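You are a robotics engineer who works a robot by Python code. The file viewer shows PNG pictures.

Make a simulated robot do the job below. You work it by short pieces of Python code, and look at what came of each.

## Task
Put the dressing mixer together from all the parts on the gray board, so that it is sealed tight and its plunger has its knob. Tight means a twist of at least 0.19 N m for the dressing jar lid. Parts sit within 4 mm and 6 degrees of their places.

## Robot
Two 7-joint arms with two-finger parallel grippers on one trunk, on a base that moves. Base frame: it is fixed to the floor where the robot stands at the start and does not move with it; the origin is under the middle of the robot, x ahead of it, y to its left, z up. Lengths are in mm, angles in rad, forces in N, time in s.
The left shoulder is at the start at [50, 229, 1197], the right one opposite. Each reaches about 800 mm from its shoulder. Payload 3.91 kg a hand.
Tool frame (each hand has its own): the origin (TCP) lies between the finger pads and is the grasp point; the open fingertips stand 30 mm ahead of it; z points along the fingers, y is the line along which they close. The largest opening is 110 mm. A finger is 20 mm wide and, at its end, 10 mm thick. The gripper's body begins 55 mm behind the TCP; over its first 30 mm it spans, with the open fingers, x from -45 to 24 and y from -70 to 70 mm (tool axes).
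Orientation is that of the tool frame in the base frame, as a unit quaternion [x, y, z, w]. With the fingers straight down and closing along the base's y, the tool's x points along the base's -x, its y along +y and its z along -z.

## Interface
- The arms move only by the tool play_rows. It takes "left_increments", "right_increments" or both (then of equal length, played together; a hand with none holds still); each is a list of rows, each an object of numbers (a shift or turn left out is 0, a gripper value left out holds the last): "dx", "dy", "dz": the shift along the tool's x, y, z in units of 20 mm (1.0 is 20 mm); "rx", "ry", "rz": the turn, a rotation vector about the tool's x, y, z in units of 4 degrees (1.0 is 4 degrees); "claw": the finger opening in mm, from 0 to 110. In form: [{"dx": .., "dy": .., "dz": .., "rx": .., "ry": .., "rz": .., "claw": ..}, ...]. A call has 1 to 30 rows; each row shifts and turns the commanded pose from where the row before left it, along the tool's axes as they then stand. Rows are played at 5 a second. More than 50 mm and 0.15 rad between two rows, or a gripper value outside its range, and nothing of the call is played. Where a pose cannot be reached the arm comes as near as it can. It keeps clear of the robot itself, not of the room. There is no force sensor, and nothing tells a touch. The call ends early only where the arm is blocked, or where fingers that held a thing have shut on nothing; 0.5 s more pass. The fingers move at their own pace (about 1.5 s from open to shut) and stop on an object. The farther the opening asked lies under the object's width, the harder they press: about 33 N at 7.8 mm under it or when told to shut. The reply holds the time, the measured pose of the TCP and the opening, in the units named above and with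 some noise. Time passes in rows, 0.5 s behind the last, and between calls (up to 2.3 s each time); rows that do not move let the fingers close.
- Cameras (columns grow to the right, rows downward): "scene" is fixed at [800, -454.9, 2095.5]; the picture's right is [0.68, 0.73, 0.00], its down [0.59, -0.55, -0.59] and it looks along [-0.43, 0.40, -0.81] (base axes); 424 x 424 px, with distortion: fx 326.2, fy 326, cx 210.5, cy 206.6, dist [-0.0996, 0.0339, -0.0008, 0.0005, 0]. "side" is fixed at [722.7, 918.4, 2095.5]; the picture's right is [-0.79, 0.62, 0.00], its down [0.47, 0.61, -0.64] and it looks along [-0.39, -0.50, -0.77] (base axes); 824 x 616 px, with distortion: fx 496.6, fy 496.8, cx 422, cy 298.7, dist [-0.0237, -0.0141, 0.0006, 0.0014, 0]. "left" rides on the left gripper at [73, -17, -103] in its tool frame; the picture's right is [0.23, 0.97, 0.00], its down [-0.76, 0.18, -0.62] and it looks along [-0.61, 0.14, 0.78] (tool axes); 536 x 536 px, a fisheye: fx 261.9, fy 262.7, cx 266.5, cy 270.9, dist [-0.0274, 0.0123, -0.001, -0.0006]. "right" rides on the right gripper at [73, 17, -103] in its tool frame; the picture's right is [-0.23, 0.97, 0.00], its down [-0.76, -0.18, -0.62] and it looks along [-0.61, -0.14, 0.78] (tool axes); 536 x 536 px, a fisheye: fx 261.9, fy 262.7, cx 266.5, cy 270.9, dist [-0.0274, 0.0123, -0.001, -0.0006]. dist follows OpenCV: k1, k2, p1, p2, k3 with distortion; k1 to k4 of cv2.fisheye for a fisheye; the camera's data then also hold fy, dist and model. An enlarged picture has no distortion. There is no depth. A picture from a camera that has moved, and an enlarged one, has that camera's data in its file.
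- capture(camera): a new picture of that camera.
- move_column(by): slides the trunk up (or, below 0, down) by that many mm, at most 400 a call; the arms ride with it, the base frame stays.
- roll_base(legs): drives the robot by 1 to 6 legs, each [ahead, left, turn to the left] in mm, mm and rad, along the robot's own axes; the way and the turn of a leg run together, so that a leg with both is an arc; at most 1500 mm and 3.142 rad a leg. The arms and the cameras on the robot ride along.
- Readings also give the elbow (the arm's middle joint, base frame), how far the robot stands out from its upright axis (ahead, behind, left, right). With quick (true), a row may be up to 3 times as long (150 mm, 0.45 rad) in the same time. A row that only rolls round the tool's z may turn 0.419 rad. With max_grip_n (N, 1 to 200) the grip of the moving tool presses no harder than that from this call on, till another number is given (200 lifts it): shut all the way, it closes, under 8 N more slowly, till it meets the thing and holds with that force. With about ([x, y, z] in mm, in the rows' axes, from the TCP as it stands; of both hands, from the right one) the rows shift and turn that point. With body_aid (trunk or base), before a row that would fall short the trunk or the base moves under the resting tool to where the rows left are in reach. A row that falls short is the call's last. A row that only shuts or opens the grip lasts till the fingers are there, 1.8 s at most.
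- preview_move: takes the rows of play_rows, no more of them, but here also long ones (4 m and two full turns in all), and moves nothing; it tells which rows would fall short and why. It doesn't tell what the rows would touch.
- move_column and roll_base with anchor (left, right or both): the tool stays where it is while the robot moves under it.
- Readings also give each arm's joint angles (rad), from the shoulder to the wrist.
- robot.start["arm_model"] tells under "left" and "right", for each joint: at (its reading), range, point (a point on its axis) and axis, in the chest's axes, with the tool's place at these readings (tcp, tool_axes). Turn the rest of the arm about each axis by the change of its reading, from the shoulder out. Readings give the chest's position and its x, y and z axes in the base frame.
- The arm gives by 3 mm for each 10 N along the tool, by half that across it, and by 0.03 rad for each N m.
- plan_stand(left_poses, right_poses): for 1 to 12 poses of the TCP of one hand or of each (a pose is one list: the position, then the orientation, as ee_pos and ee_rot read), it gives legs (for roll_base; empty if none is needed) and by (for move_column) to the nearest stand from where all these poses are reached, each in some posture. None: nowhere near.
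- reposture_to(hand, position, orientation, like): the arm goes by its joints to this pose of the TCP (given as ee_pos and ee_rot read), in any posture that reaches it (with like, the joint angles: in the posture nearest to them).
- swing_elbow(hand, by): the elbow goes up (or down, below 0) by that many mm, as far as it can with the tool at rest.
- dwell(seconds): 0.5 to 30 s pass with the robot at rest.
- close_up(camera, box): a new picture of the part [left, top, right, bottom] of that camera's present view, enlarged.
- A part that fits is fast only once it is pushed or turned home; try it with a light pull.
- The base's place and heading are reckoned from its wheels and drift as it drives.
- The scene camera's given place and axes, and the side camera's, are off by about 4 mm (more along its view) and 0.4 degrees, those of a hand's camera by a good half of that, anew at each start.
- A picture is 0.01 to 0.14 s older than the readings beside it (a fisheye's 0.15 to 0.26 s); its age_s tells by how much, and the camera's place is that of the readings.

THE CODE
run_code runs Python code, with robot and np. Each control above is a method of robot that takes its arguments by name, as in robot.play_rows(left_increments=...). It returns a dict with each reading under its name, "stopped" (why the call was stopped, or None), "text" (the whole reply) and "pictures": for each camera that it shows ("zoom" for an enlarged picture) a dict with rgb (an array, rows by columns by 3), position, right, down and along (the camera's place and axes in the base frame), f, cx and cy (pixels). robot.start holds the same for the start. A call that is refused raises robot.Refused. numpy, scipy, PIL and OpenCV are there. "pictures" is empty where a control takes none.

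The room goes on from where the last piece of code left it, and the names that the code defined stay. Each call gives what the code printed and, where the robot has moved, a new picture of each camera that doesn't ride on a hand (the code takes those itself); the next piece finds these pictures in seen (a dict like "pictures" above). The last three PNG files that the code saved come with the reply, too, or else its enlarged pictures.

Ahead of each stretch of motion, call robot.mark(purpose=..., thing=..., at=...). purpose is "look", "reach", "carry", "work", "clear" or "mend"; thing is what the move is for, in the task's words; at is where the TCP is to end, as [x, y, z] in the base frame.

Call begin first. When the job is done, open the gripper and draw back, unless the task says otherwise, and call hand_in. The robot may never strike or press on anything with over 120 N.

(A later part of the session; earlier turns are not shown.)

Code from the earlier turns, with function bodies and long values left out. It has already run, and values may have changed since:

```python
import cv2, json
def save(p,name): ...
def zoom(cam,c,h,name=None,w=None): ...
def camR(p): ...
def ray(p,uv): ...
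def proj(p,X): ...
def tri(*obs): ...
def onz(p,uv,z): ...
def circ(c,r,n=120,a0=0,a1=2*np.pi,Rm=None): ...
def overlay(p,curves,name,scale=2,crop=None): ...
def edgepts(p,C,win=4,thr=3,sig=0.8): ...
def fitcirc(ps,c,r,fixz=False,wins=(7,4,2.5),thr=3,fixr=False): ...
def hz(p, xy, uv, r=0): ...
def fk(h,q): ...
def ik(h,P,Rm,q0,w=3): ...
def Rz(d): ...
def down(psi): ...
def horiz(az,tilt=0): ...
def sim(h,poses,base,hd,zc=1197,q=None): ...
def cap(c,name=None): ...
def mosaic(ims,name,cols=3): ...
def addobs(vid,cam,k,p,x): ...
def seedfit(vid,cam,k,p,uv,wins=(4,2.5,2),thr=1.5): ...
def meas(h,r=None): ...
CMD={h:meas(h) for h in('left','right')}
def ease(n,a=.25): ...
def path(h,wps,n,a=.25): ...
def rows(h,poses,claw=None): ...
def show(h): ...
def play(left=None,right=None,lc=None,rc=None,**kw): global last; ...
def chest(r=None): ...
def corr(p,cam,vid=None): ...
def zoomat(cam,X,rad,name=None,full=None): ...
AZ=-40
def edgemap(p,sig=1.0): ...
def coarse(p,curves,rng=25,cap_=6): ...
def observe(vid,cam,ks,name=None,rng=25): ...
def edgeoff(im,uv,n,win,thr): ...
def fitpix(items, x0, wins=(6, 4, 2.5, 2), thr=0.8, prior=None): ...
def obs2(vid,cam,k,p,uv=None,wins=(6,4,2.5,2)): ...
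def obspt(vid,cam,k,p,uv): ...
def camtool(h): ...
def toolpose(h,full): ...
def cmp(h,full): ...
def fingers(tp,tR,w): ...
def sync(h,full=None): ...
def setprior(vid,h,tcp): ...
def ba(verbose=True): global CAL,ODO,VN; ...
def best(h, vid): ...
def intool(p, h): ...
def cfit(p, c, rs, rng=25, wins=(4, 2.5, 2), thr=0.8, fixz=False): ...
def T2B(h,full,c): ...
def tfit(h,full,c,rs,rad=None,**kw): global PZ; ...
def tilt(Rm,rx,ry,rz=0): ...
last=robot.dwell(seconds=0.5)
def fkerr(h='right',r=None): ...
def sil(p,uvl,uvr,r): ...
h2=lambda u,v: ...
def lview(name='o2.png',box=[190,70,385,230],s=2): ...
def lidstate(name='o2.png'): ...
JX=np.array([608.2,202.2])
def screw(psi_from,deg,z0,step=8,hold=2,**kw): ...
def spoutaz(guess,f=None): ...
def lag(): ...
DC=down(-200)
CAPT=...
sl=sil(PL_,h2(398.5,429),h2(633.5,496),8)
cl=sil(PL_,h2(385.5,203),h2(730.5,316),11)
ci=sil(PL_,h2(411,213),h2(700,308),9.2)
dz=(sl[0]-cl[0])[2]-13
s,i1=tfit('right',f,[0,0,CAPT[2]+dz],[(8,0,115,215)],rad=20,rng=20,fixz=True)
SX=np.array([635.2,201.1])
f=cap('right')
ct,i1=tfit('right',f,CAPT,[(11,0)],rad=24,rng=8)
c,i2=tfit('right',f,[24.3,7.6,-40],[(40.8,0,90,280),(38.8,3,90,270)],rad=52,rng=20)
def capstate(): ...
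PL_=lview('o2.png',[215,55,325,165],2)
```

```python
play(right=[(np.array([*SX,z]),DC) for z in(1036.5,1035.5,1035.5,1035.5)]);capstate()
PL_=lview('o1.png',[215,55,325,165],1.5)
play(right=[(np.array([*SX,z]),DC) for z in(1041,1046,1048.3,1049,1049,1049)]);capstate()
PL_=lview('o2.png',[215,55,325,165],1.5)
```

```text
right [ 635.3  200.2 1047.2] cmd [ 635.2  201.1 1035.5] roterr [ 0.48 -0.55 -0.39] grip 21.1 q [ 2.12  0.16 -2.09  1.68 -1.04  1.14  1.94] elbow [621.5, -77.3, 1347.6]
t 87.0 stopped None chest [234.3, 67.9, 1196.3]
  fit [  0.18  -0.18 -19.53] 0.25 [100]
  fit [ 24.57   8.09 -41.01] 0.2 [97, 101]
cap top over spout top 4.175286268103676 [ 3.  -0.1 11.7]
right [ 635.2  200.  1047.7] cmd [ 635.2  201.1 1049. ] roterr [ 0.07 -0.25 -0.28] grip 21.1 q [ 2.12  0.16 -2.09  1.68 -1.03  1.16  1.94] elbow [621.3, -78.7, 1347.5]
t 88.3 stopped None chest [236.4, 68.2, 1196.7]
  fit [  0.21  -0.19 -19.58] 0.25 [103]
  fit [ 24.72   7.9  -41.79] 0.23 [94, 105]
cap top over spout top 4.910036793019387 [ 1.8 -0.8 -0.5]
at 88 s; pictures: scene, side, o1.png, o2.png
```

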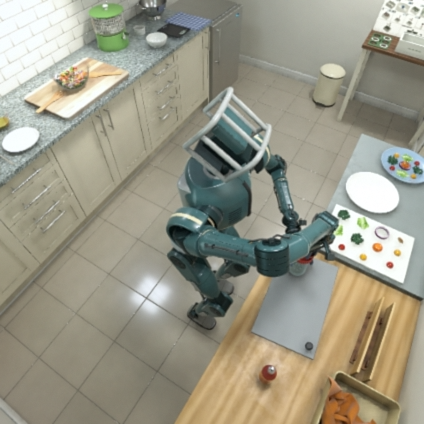

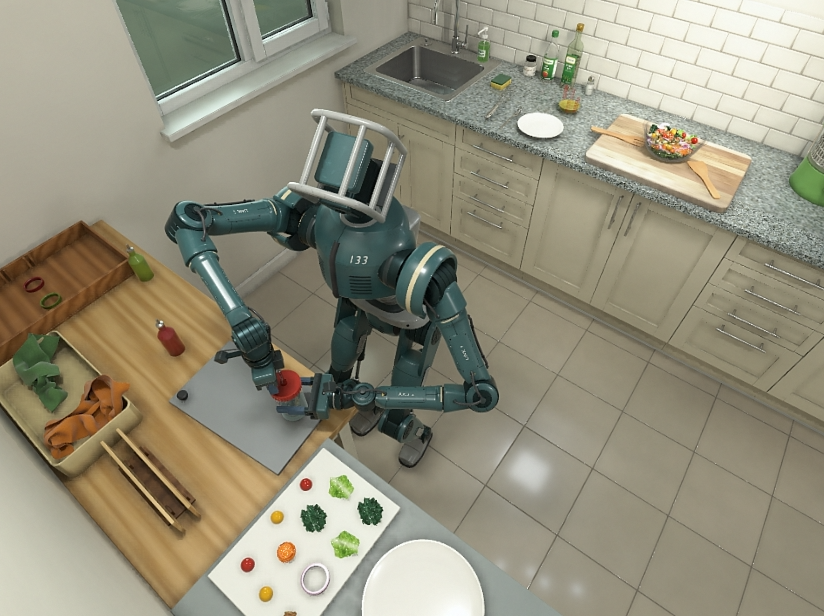

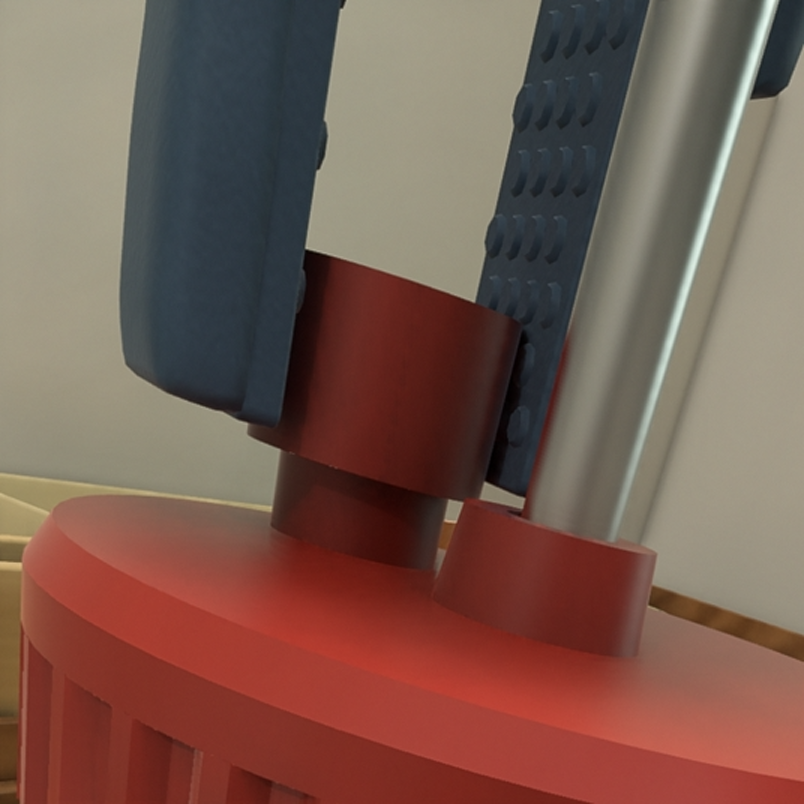

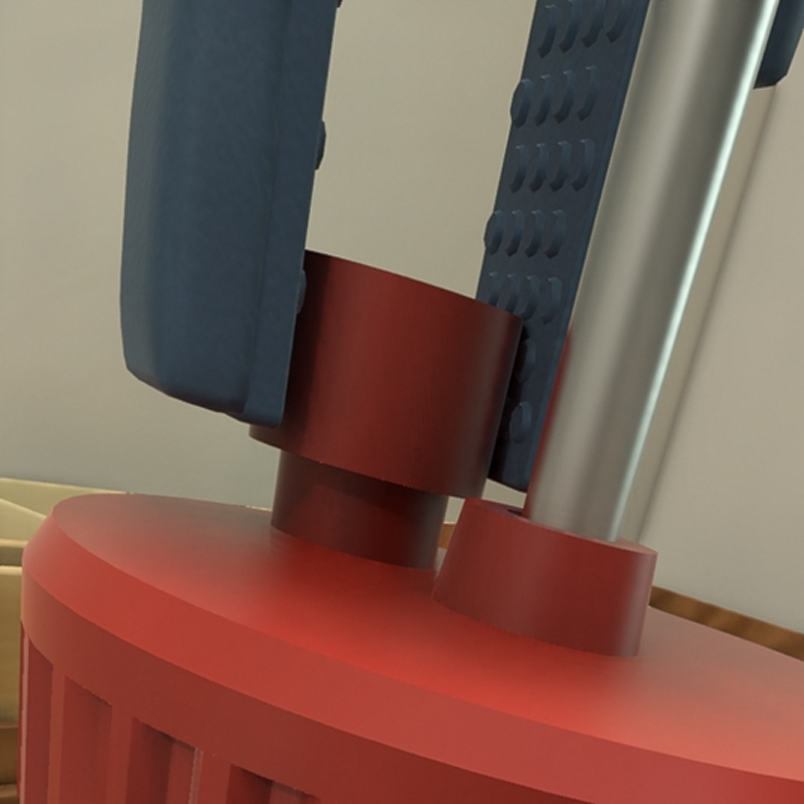

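```python
robot.mark(purpose='clear',thing='spout cap',at=[640,198,1072])
play(right=[(np.array([*SX,1047.6]),DC)]*2,rc={0:46})
Rp=path('right',[([638,199,1068],DC),([690,145,1075],DC),([815,5,1000],DC),([835.5,-18.5,940],DC)],15);Rp+=[Rp[-1]]*2
t=robot.preview_move(right_increments=rows('right',Rp))['text'];print(t)
print(np.array([[np.linalg.norm(p[:2]-JX),p[2]-30] for p,_ in Rp]).round().T)
if 'every row' in t:
    robot.mark(purpose='reach',thing='plunger knob',at=[835.5,-18.5,907])
    play(right=Rp);print(fkerr())
    f=cap('right');cmp('right',f)
    b,i1=tfit('right',f,[0,0,-50],[(14,0),(10,3)],rad=24);overlay(PZ,[circ(b,14,24)],'o1.png',1.5);PK=PZ
    PL_=lview('o2.png',[215,55,325,165],1.5)
    pk=zoomat('left',[836.6,-18,885],30,'o3')
```

```text
right [ 636.7  200.  1047.7] cmd [ 635.2  201.1 1047.6] roterr [ 0.07 -0.25 -0.28] grip 46.2 q [ 2.12  0.16 -2.09  1.68 -1.03  1.16  1.94] elbow [621.3, -78.7, 1347.5]
t 89.3 stopped None chest [236.3, 68.2, 1196.8]
every row is in reach
[[  27.   29.   39.   70.  105.  138.  171.  204.  235.  263.  285.  301.  310.  315.  317.  317.  317.]
 [1023. 1037. 1041. 1044. 1045. 1041. 1033. 1021. 1006.  989.  971.  948.  928.  914.  910.  910.  910.]]
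right [834.1 -20.1 938.4] cmd [835.5 -18.5 940. ] roterr [ 0.21 -0.15 -0.28] grip 46.2 q [ 1.79  0.68 -2.16  1.38 -1.3   1.17  1.26] elbow [649.7, -225.7, 1239.4]
t 92.8 stopped None chest [234.9, 66.6, 1197.3]
[-0.1 -2.3 -1.4]
right camTCP [835.2 -21.9 937.9] -cmd [-0.3 -3.4 -2.1] -read [ 1.1 -1.8 -0.5] rot-cmd [ 0.08 -0.18 -0.34] rot-read [-0.12 -0.02 -0.06]
  fit [ -1.51  -2.69 -48.23] 0.24 [115, 115]
at 93 s; pictures: scene, side, o1.png, o2.png, o3.png
```

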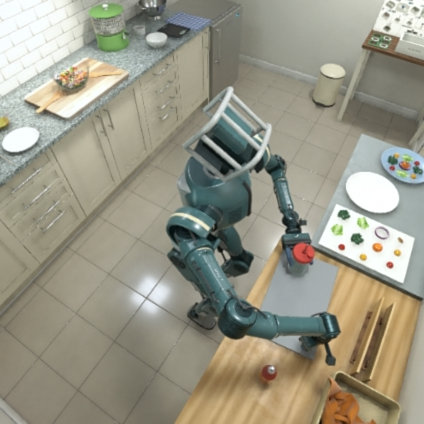

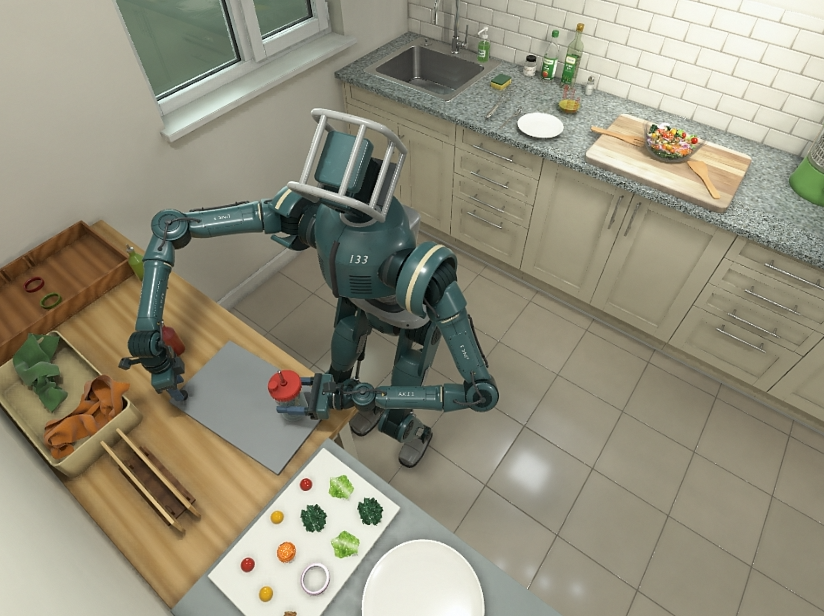

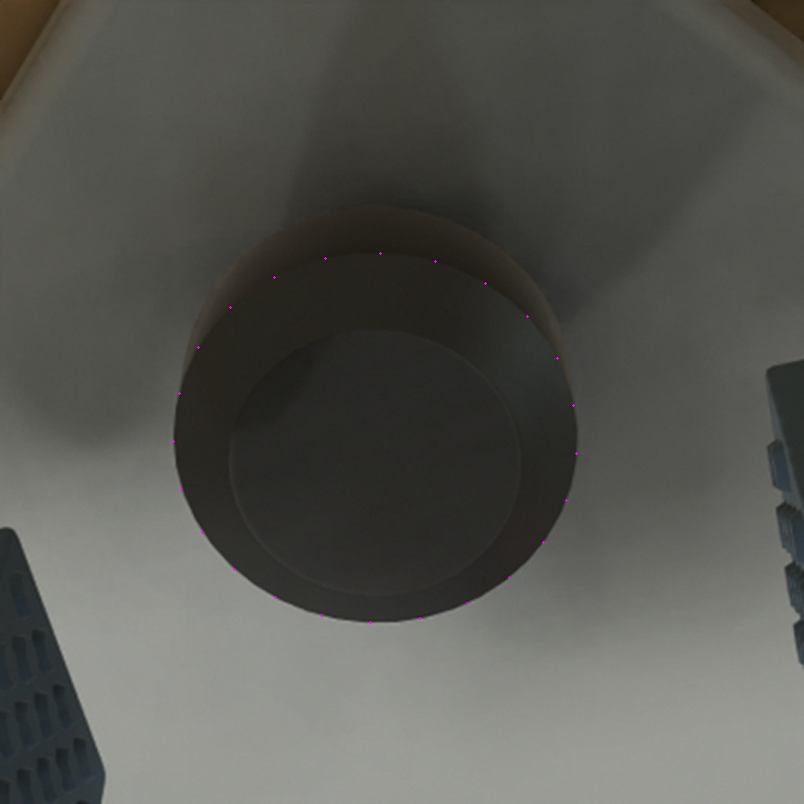

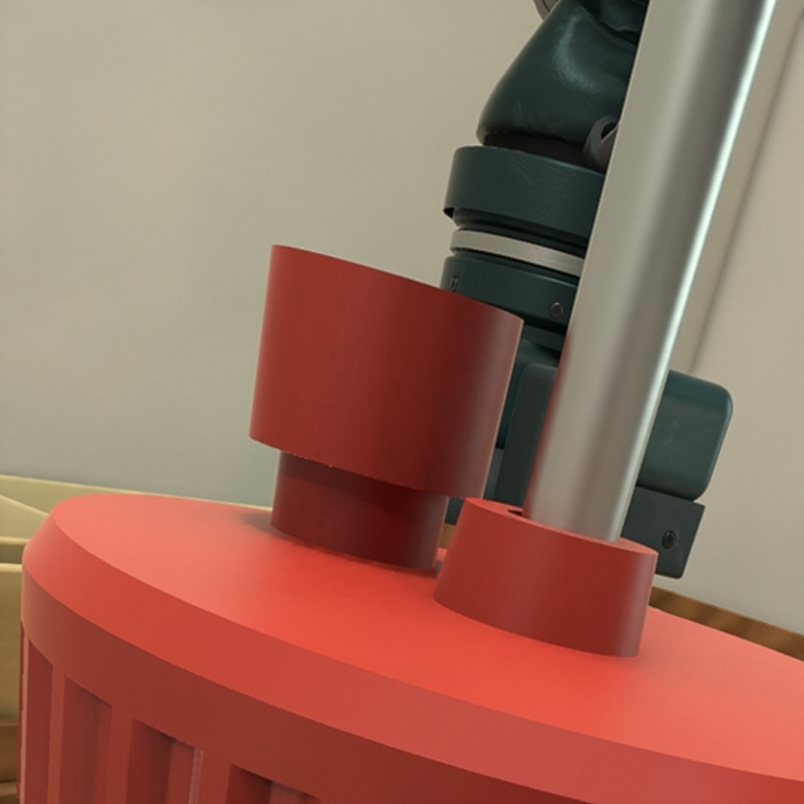

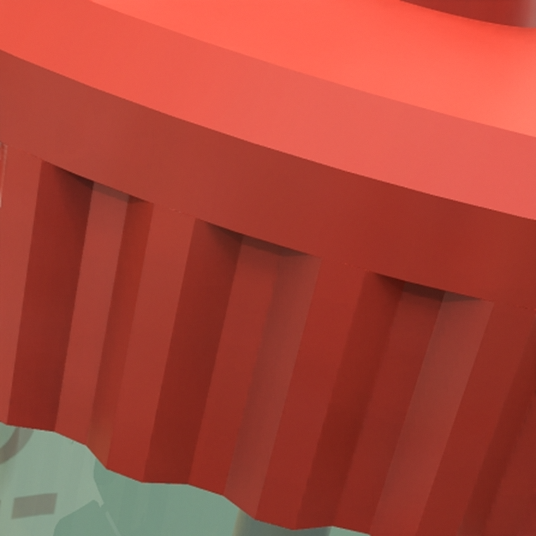

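```python
G=CMD['right'][0]+Rz(-200)@(b+[0,.25,17.0]);print(G)
Rp=path('right',[(G,DC)],4)
play(right=Rp+[Rp[-1]]*5,rc={0:40,5:0},max_grip_n=33);print(fkerr())
f=cap('right');KT,i1=tfit('right',f,[0,0,-17],[(14,0),(10,3)],rad=24);mosaic([i1],'o1.png')
ps=corr(zoomat('side',[620,203,1035],55),'side')
r1,i2=cfit(ps,[610.5,202,1064],[(2.5,0),(4,-1.5,150,390)],rng=10,fixz=True,wins=(2,1.5));l1,i3=cfit(ps,[610,202.5,1003.7],[(40.8,0),(38.8,3,20,140)],rng=12,fixz=True);mosaic([i2],'o2.png')
```

```text
[837.75076118 -16.72354003 908.77045406]
right [835.9 -15.8 908.6] cmd [837.8 -16.7 908.8] roterr [ 0.09 -0.13 -0.28] grip 26.7 q [ 1.72  0.65 -2.16  1.33 -1.31  1.12  1.26] elbow [651.8, -219.7, 1223.9]
t 95.3 stopped None chest [234.9, 66.6, 1197.3]
[ 0.4 -0.2 -1. ]
  fit [ -0.19  -0.3  -17.45] 0.25 [110, 110]
  fit [ 610.72  201.62 1064.  ] 0.0 [100, 120]
  fit [ 611.18  202.41 1003.7 ] 0.0 [116, 120]
at 95 s; pictures: scene, side, o1.png, o2.png
```

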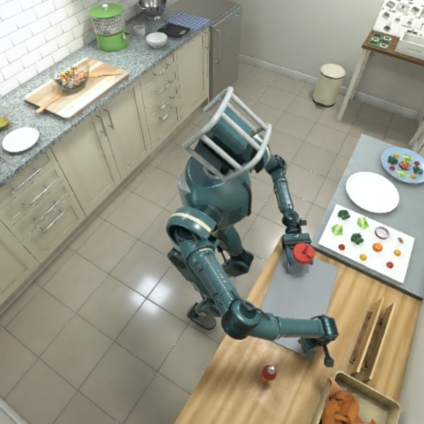

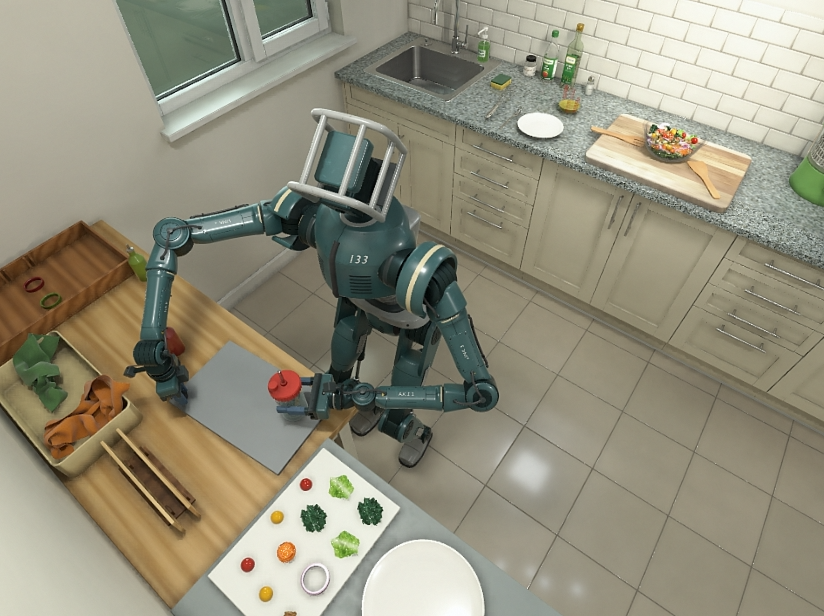

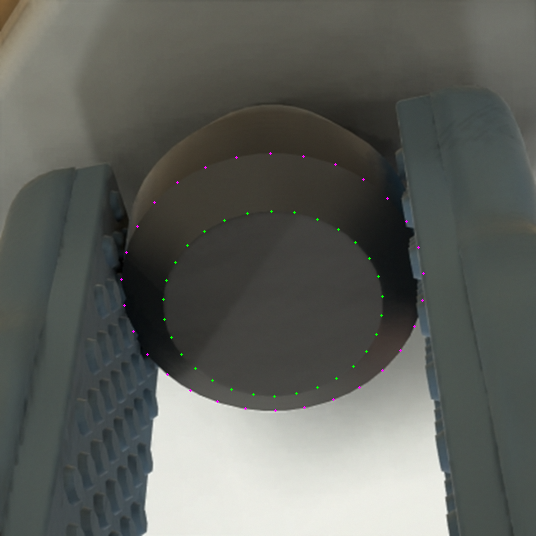

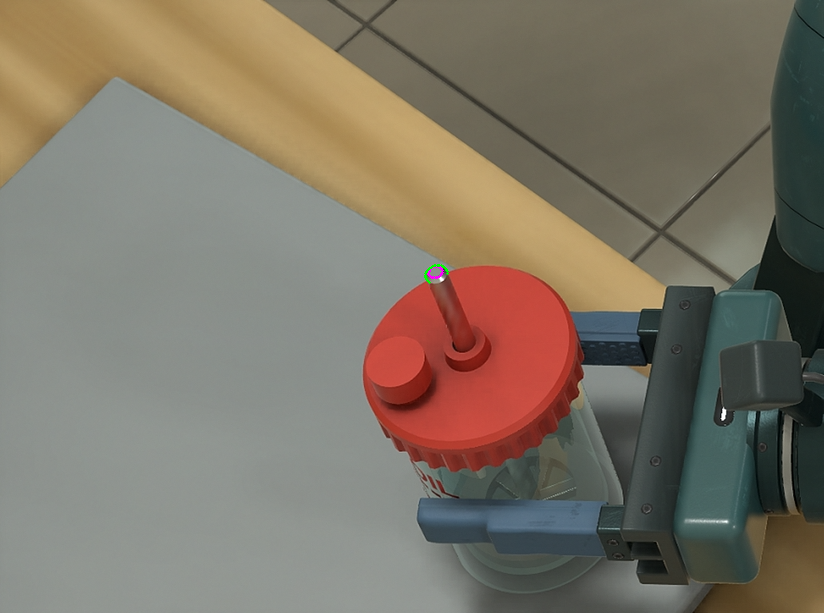

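```python
KX=np.array([608.6,202.0])
Rp=path('right',[([830,-10,965],DC),([740,75,1095],DC),([625,186,1142],DC),([*KX,1133],DC),([*KX,1111],DC)],16);Rp+=[Rp[-1]]*2
t=robot.preview_move(right_increments=rows('right',Rp))['text'];print(t)
print(np.array([[np.linalg.norm(p[:2]-KX),p[2]-37.5] for p,_ in Rp]).round().T)
if 'every row' in t:
    robot.mark(purpose='carry',thing='plunger knob',at=[*KX,1090])
    play(right=Rp);print(fkerr())
    f=cap('right');KT,i1=tfit('right',f,KT,[(14,0),(10,3)],rad=30,rng=8)
    c,i2=tfit('right',f,[0,0,-105],[(40.8,0,90,260),(38.8,3,90,260)],rad=52,rng=15);PLID=PZ
    mosaic([i1,i2],'o1.png')
    PL_=lview('o2.png',[315,0,355,40],2)
    ps=corr(zoomat('side',[610,203,1065],55,'o3'),'side')
```

```text
every row is in reach
[[ 316.  315.  310.  301.  281.  254.  224.  192.  161.  125.   88.   50.   18.    0.    0.    0.    0.    0.]
 [ 876.  891.  914.  943.  975. 1005. 1032. 1053. 1068. 1083. 1095. 1103. 1104. 1093. 1079. 1074. 1074. 1074.]]
right [ 608.9  200.7 1109.4] cmd [ 608.6  202.  1111. ] roterr [ 0.09 -0.13 -0.28] grip 26.7 q [ 2.15  0.21 -1.91  1.7  -1.02  1.33  2.01] elbow [614.8, -92.7, 1361.5]
t 99.0 stopped None chest [236.3, 68.4, 1197.0]
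[ 2.7 -2.5 -1.1]
  fit [ -0.19  -0.31 -17.48] 0.24 [105, 103]
  fit [  -0.38   -1.53 -104.01] 0.03 [115, 119]
at 99 s; pictures: scene, side, o1.png, o2.png, o3.png
```

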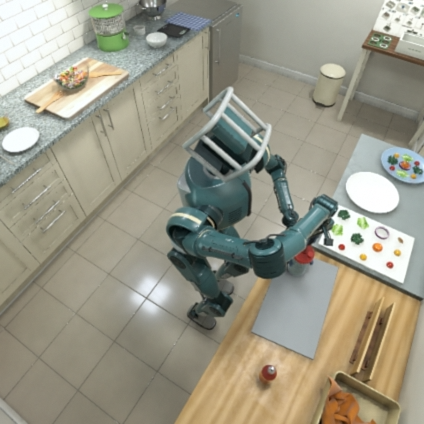

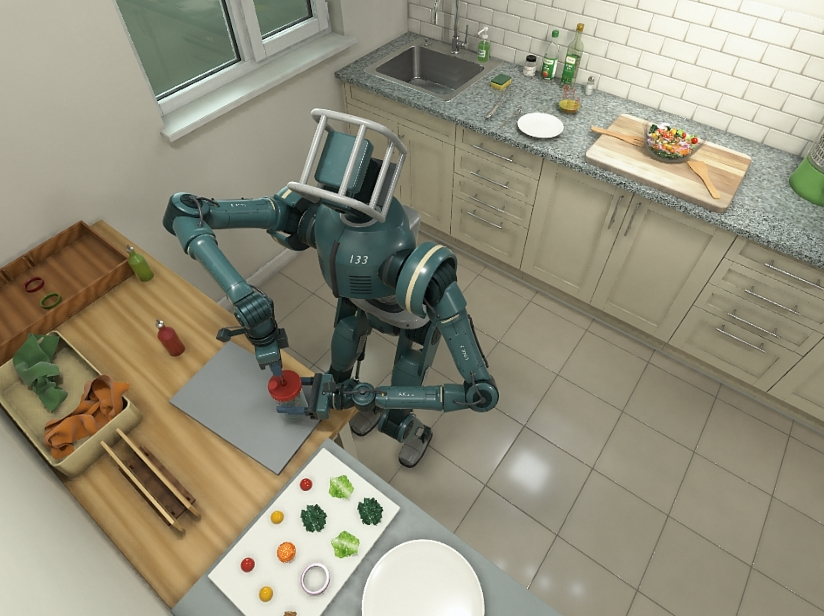

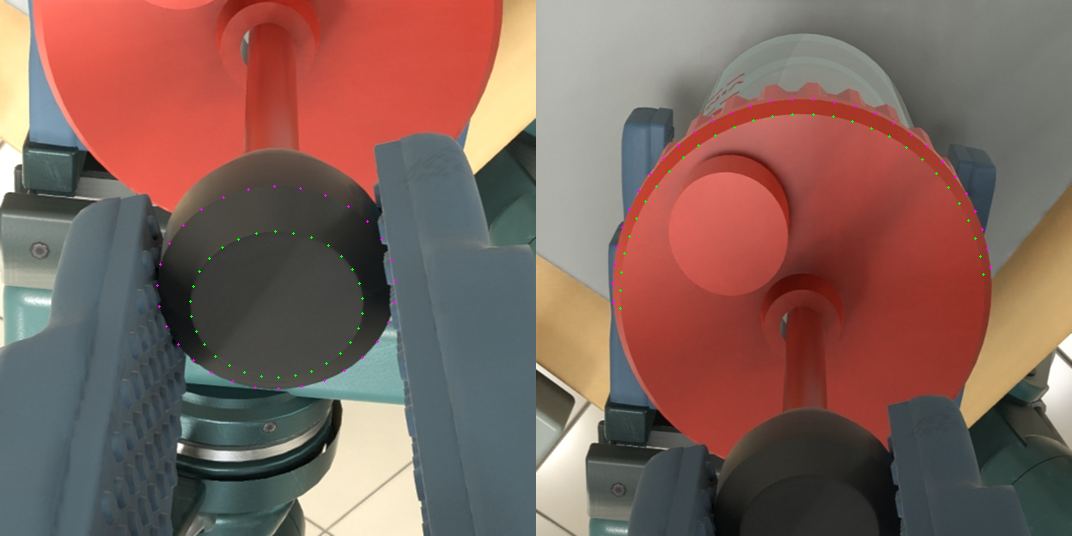

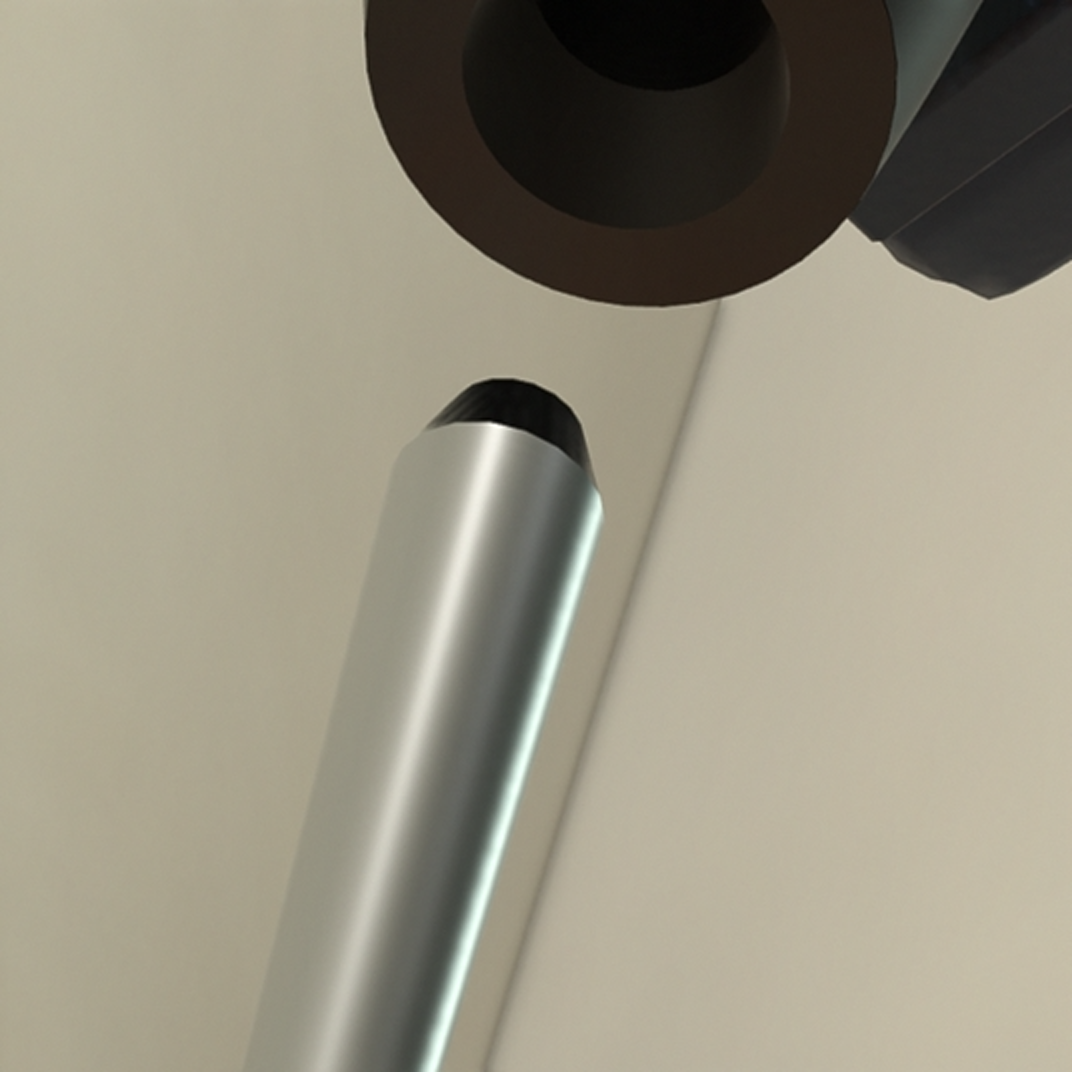

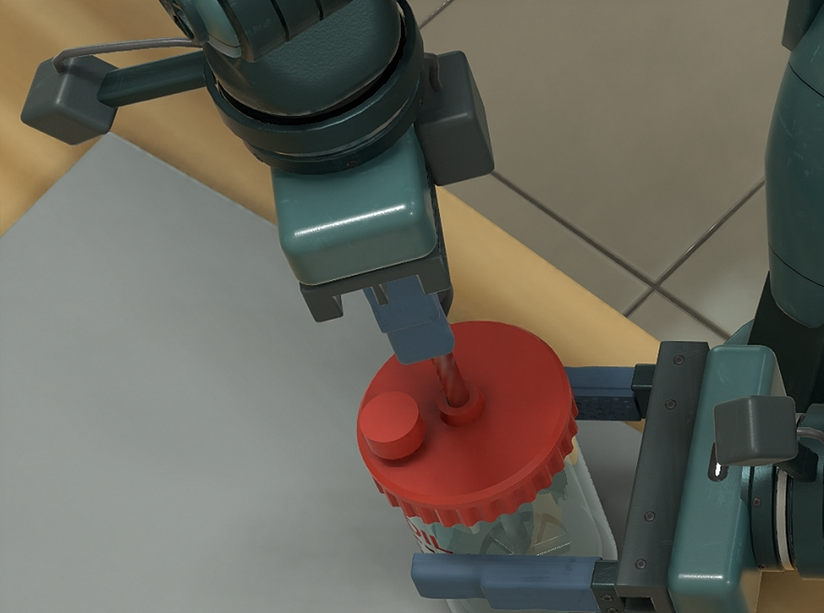

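```python
KX=np.array([608.8,202.4])
def knobstate(zg):
    f=cap('right');k,i1=tfit('right',f,KT,[(14,0),(10,3)],rad=30,rng=8)
    c,i2=tfit('right',f,[0,-1,zg],[(40.8,0,90,260),(38.8,3,90,260)],rad=52,rng=15,wins=(6,4,2.5,2));mosaic([i1,i2],'o1.png')
    print('rod depth in knob',(c[2]+60.3)-(k[2]-20),fkerr());return c[2]
play(right=[(np.array([*KX,z]),DC) for z in(1107.5,1105,1102.5,1099.5,1096,1093,1091,1090,1090)])
zg=knobstate(-104+1111-max(1090,last['right_ee_pos'][2]+1));PL_=lview('o2.png',[315,0,355,40],1.5)
```

```text
right [ 610.   200.3 1091.2] cmd [ 608.8  202.4 1090. ] roterr [ 0.09 -0.13 -0.28] grip 26.7 q [ 2.14  0.19 -1.94  1.72 -1.03  1.28  2.02] elbow [619.8, -87.5, 1357.5]
t 100.9 stopped None chest [236.1, 68.4, 1197.1]
  fit [ -0.2   -0.3  -17.45] 0.25 [107, 118]
  fit [ -0.17  -0.68 -86.06] 0.2 [113, 119]
rod depth in knob 11.696175562524836 [ 2.1 -1.9  1. ]
at 101 s; pictures: scene, side, o1.png, o2.png
```

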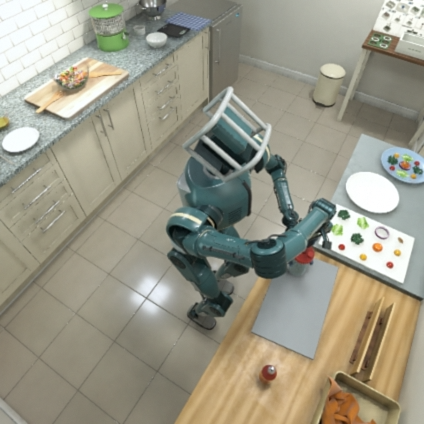

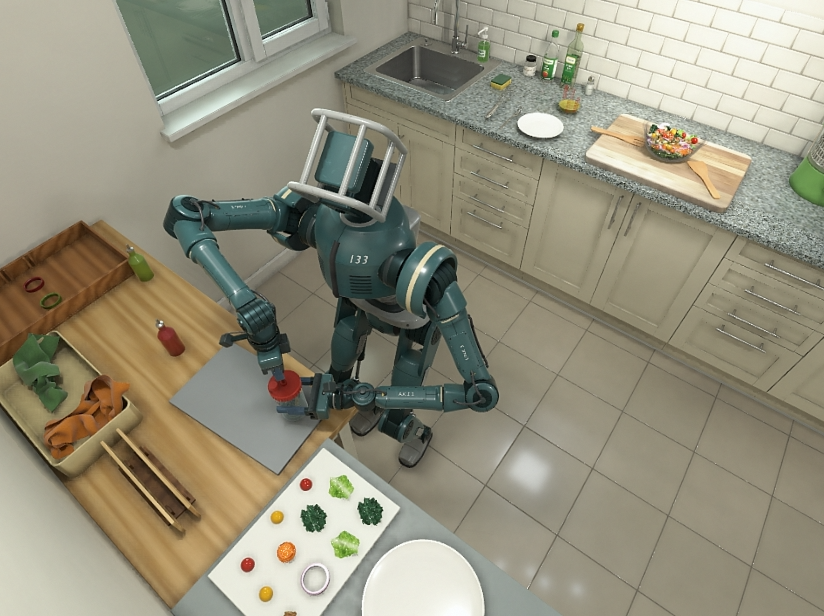

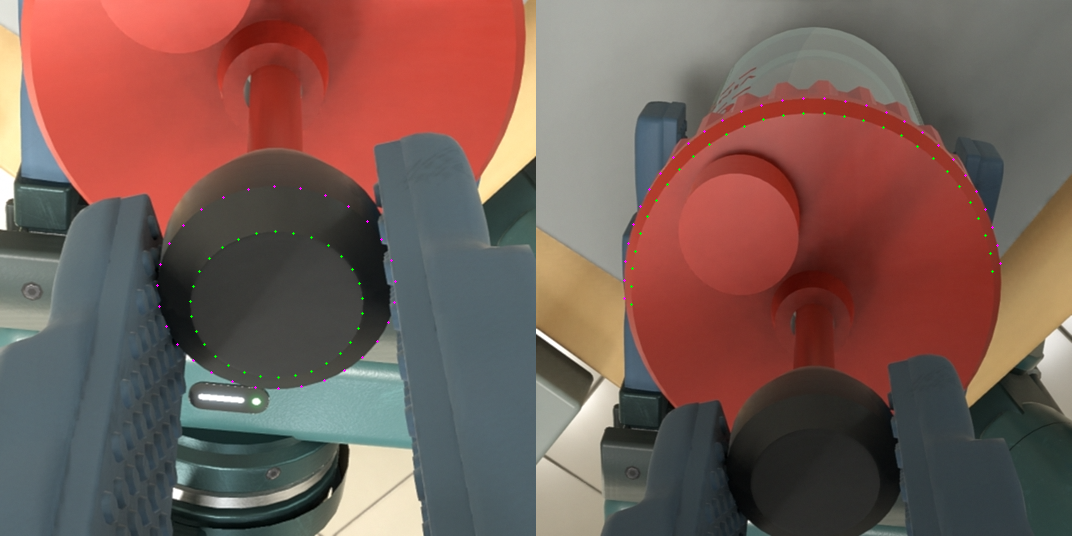

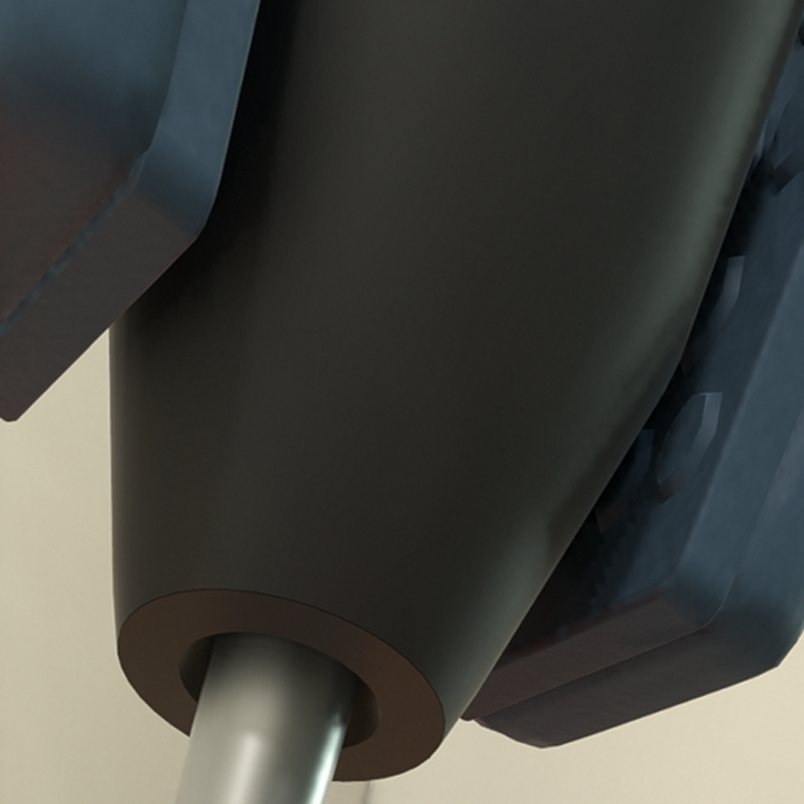

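```python
robot.mark(purpose='work',thing='plunger knob',at=[*KX,1090])
play(right=[(np.array([*KX,z]),DC) for z in(1087.5,1085,1083.5,1083.5,1083.5)]);zg=knobstate(zg+1);PL_=lview('o2.png',[315,0,355,40],1.5)
play(right=[(np.array([*KX,z]),DC) for z in(1081.5,1080.3,1080.3,1080.3)]);zg=knobstate(zg);PL_=lview('o3.png',[315,0,355,40],1.5)
```

```text
right [ 608.3  202.  1091.1] cmd [ 608.8  202.4 1083.5] roterr [ 0.17 -0.38 -0.51] grip 26.7 q [ 2.14  0.19 -1.94  1.72 -1.04  1.28  2.02] elbow [620.7, -90.3, 1358.2]
t 102.0 stopped None chest [235.7, 67.0, 1199.0]
  fit [ -0.16  -0.35 -17.45] 0.25 [108, 112]
  fit [ -0.62  -0.08 -85.09] 0.04 [115, 120]
rod depth in knob 12.657863861099749 [ 2.3 -1.1  7.2]
right [ 608.4  201.9 1091.1] cmd [ 608.8  202.4 1080.3] roterr [ 0.39 -0.42 -0.28] grip 26.7 q [ 2.14  0.2  -1.94  1.72 -1.04  1.27  2.02] elbow [617.3, -90.4, 1356.1]
t 102.9 stopped None chest [235.5, 66.9, 1198.9]
  fit [ -0.17  -0.36 -17.36] 0.25 [109, 115]
  fit [ -0.57   0.16 -85.08] 0.23 [113, 120]
rod depth in knob 12.581630954127604 [ 2.1 -1.1  9.7]
at 103 s; pictures: scene, side, o2.png, o1.png, o3.png
```

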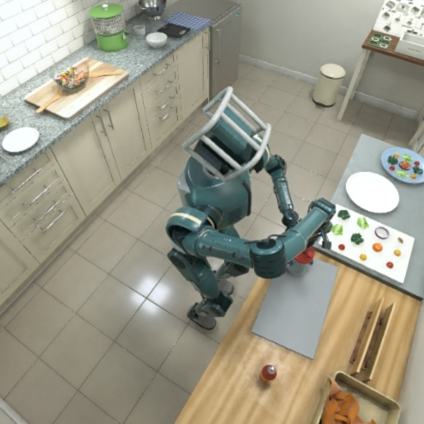

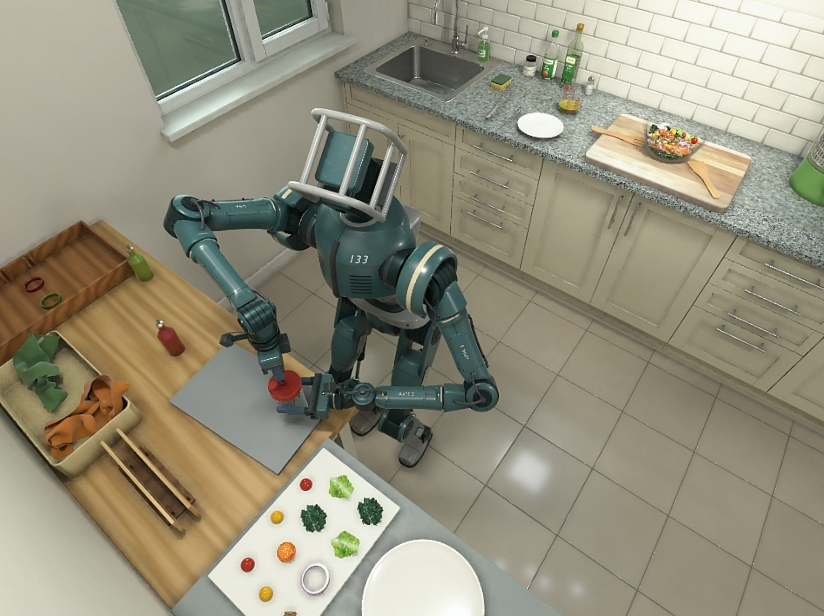

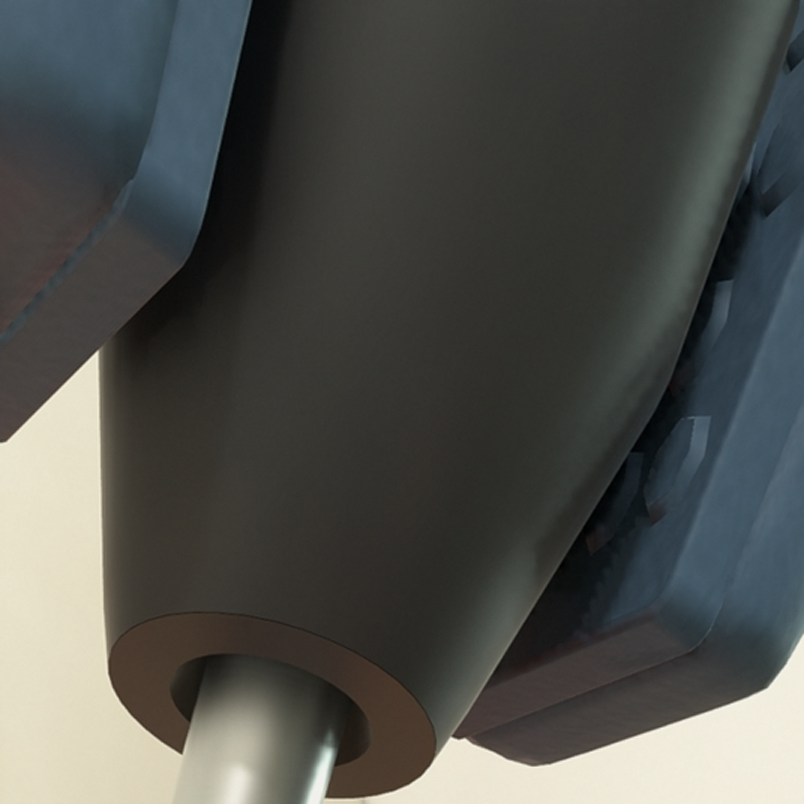

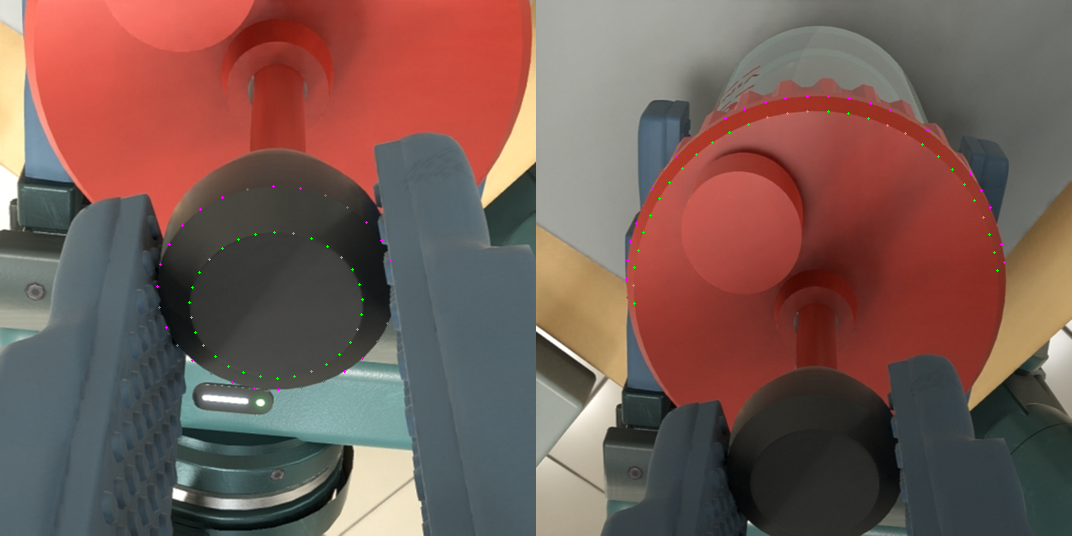

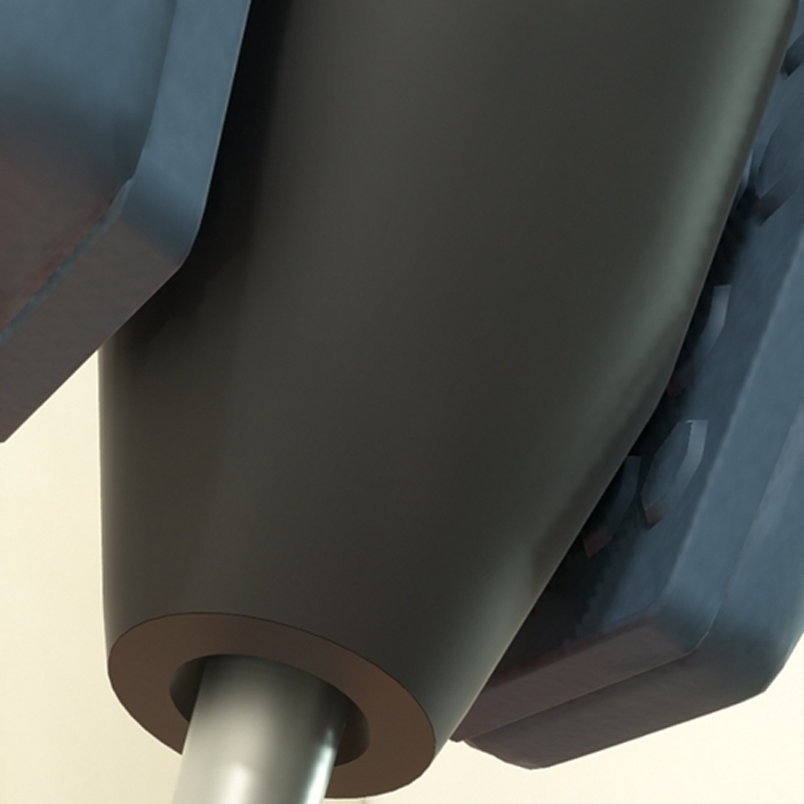

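```python
def discviews():
    return [robot.close_up(camera='left',box=[200,255,300,345])['pictures']['zoom']['rgb'],zoomat('side',[610,209,880],45)['rgb'][40:576,144:680],cv2.resize(zoomat('scene',[610,209,880],45)['rgb'],(536,536))]
B=discviews()
play(right=[(np.array([*KX,z]),DC) for z in(1086,1091,1093.5,1094.5,1094.5,1094.5)]);zg=knobstate(zg-1);PL_=lview('o2.png',[315,0,355,40],1.5)
A=discviews();mosaic(B+A,'o3.png')
```

```text
right [ 609.4  201.6 1094.1] cmd [ 608.8  202.4 1094.5] roterr [ 0.21 -0.15 -0.28] grip 26.7 q [ 2.14  0.2  -1.94  1.72 -1.03  1.29  2.02] elbow [615.9, -90.8, 1355.2]
t 104.2 stopped None chest [235.0, 68.6, 1197.0]
  fit [ -0.18  -0.37 -17.36] 0.25 [100, 110]
  fit [ -0.74  -0.43 -87.89] 0.04 [112, 120]
rod depth in knob 9.768843693272544 [ 0.9 -1.6 -0.8]
at 104 s; pictures: scene, side, o1.png, o2.png, o3.png
```

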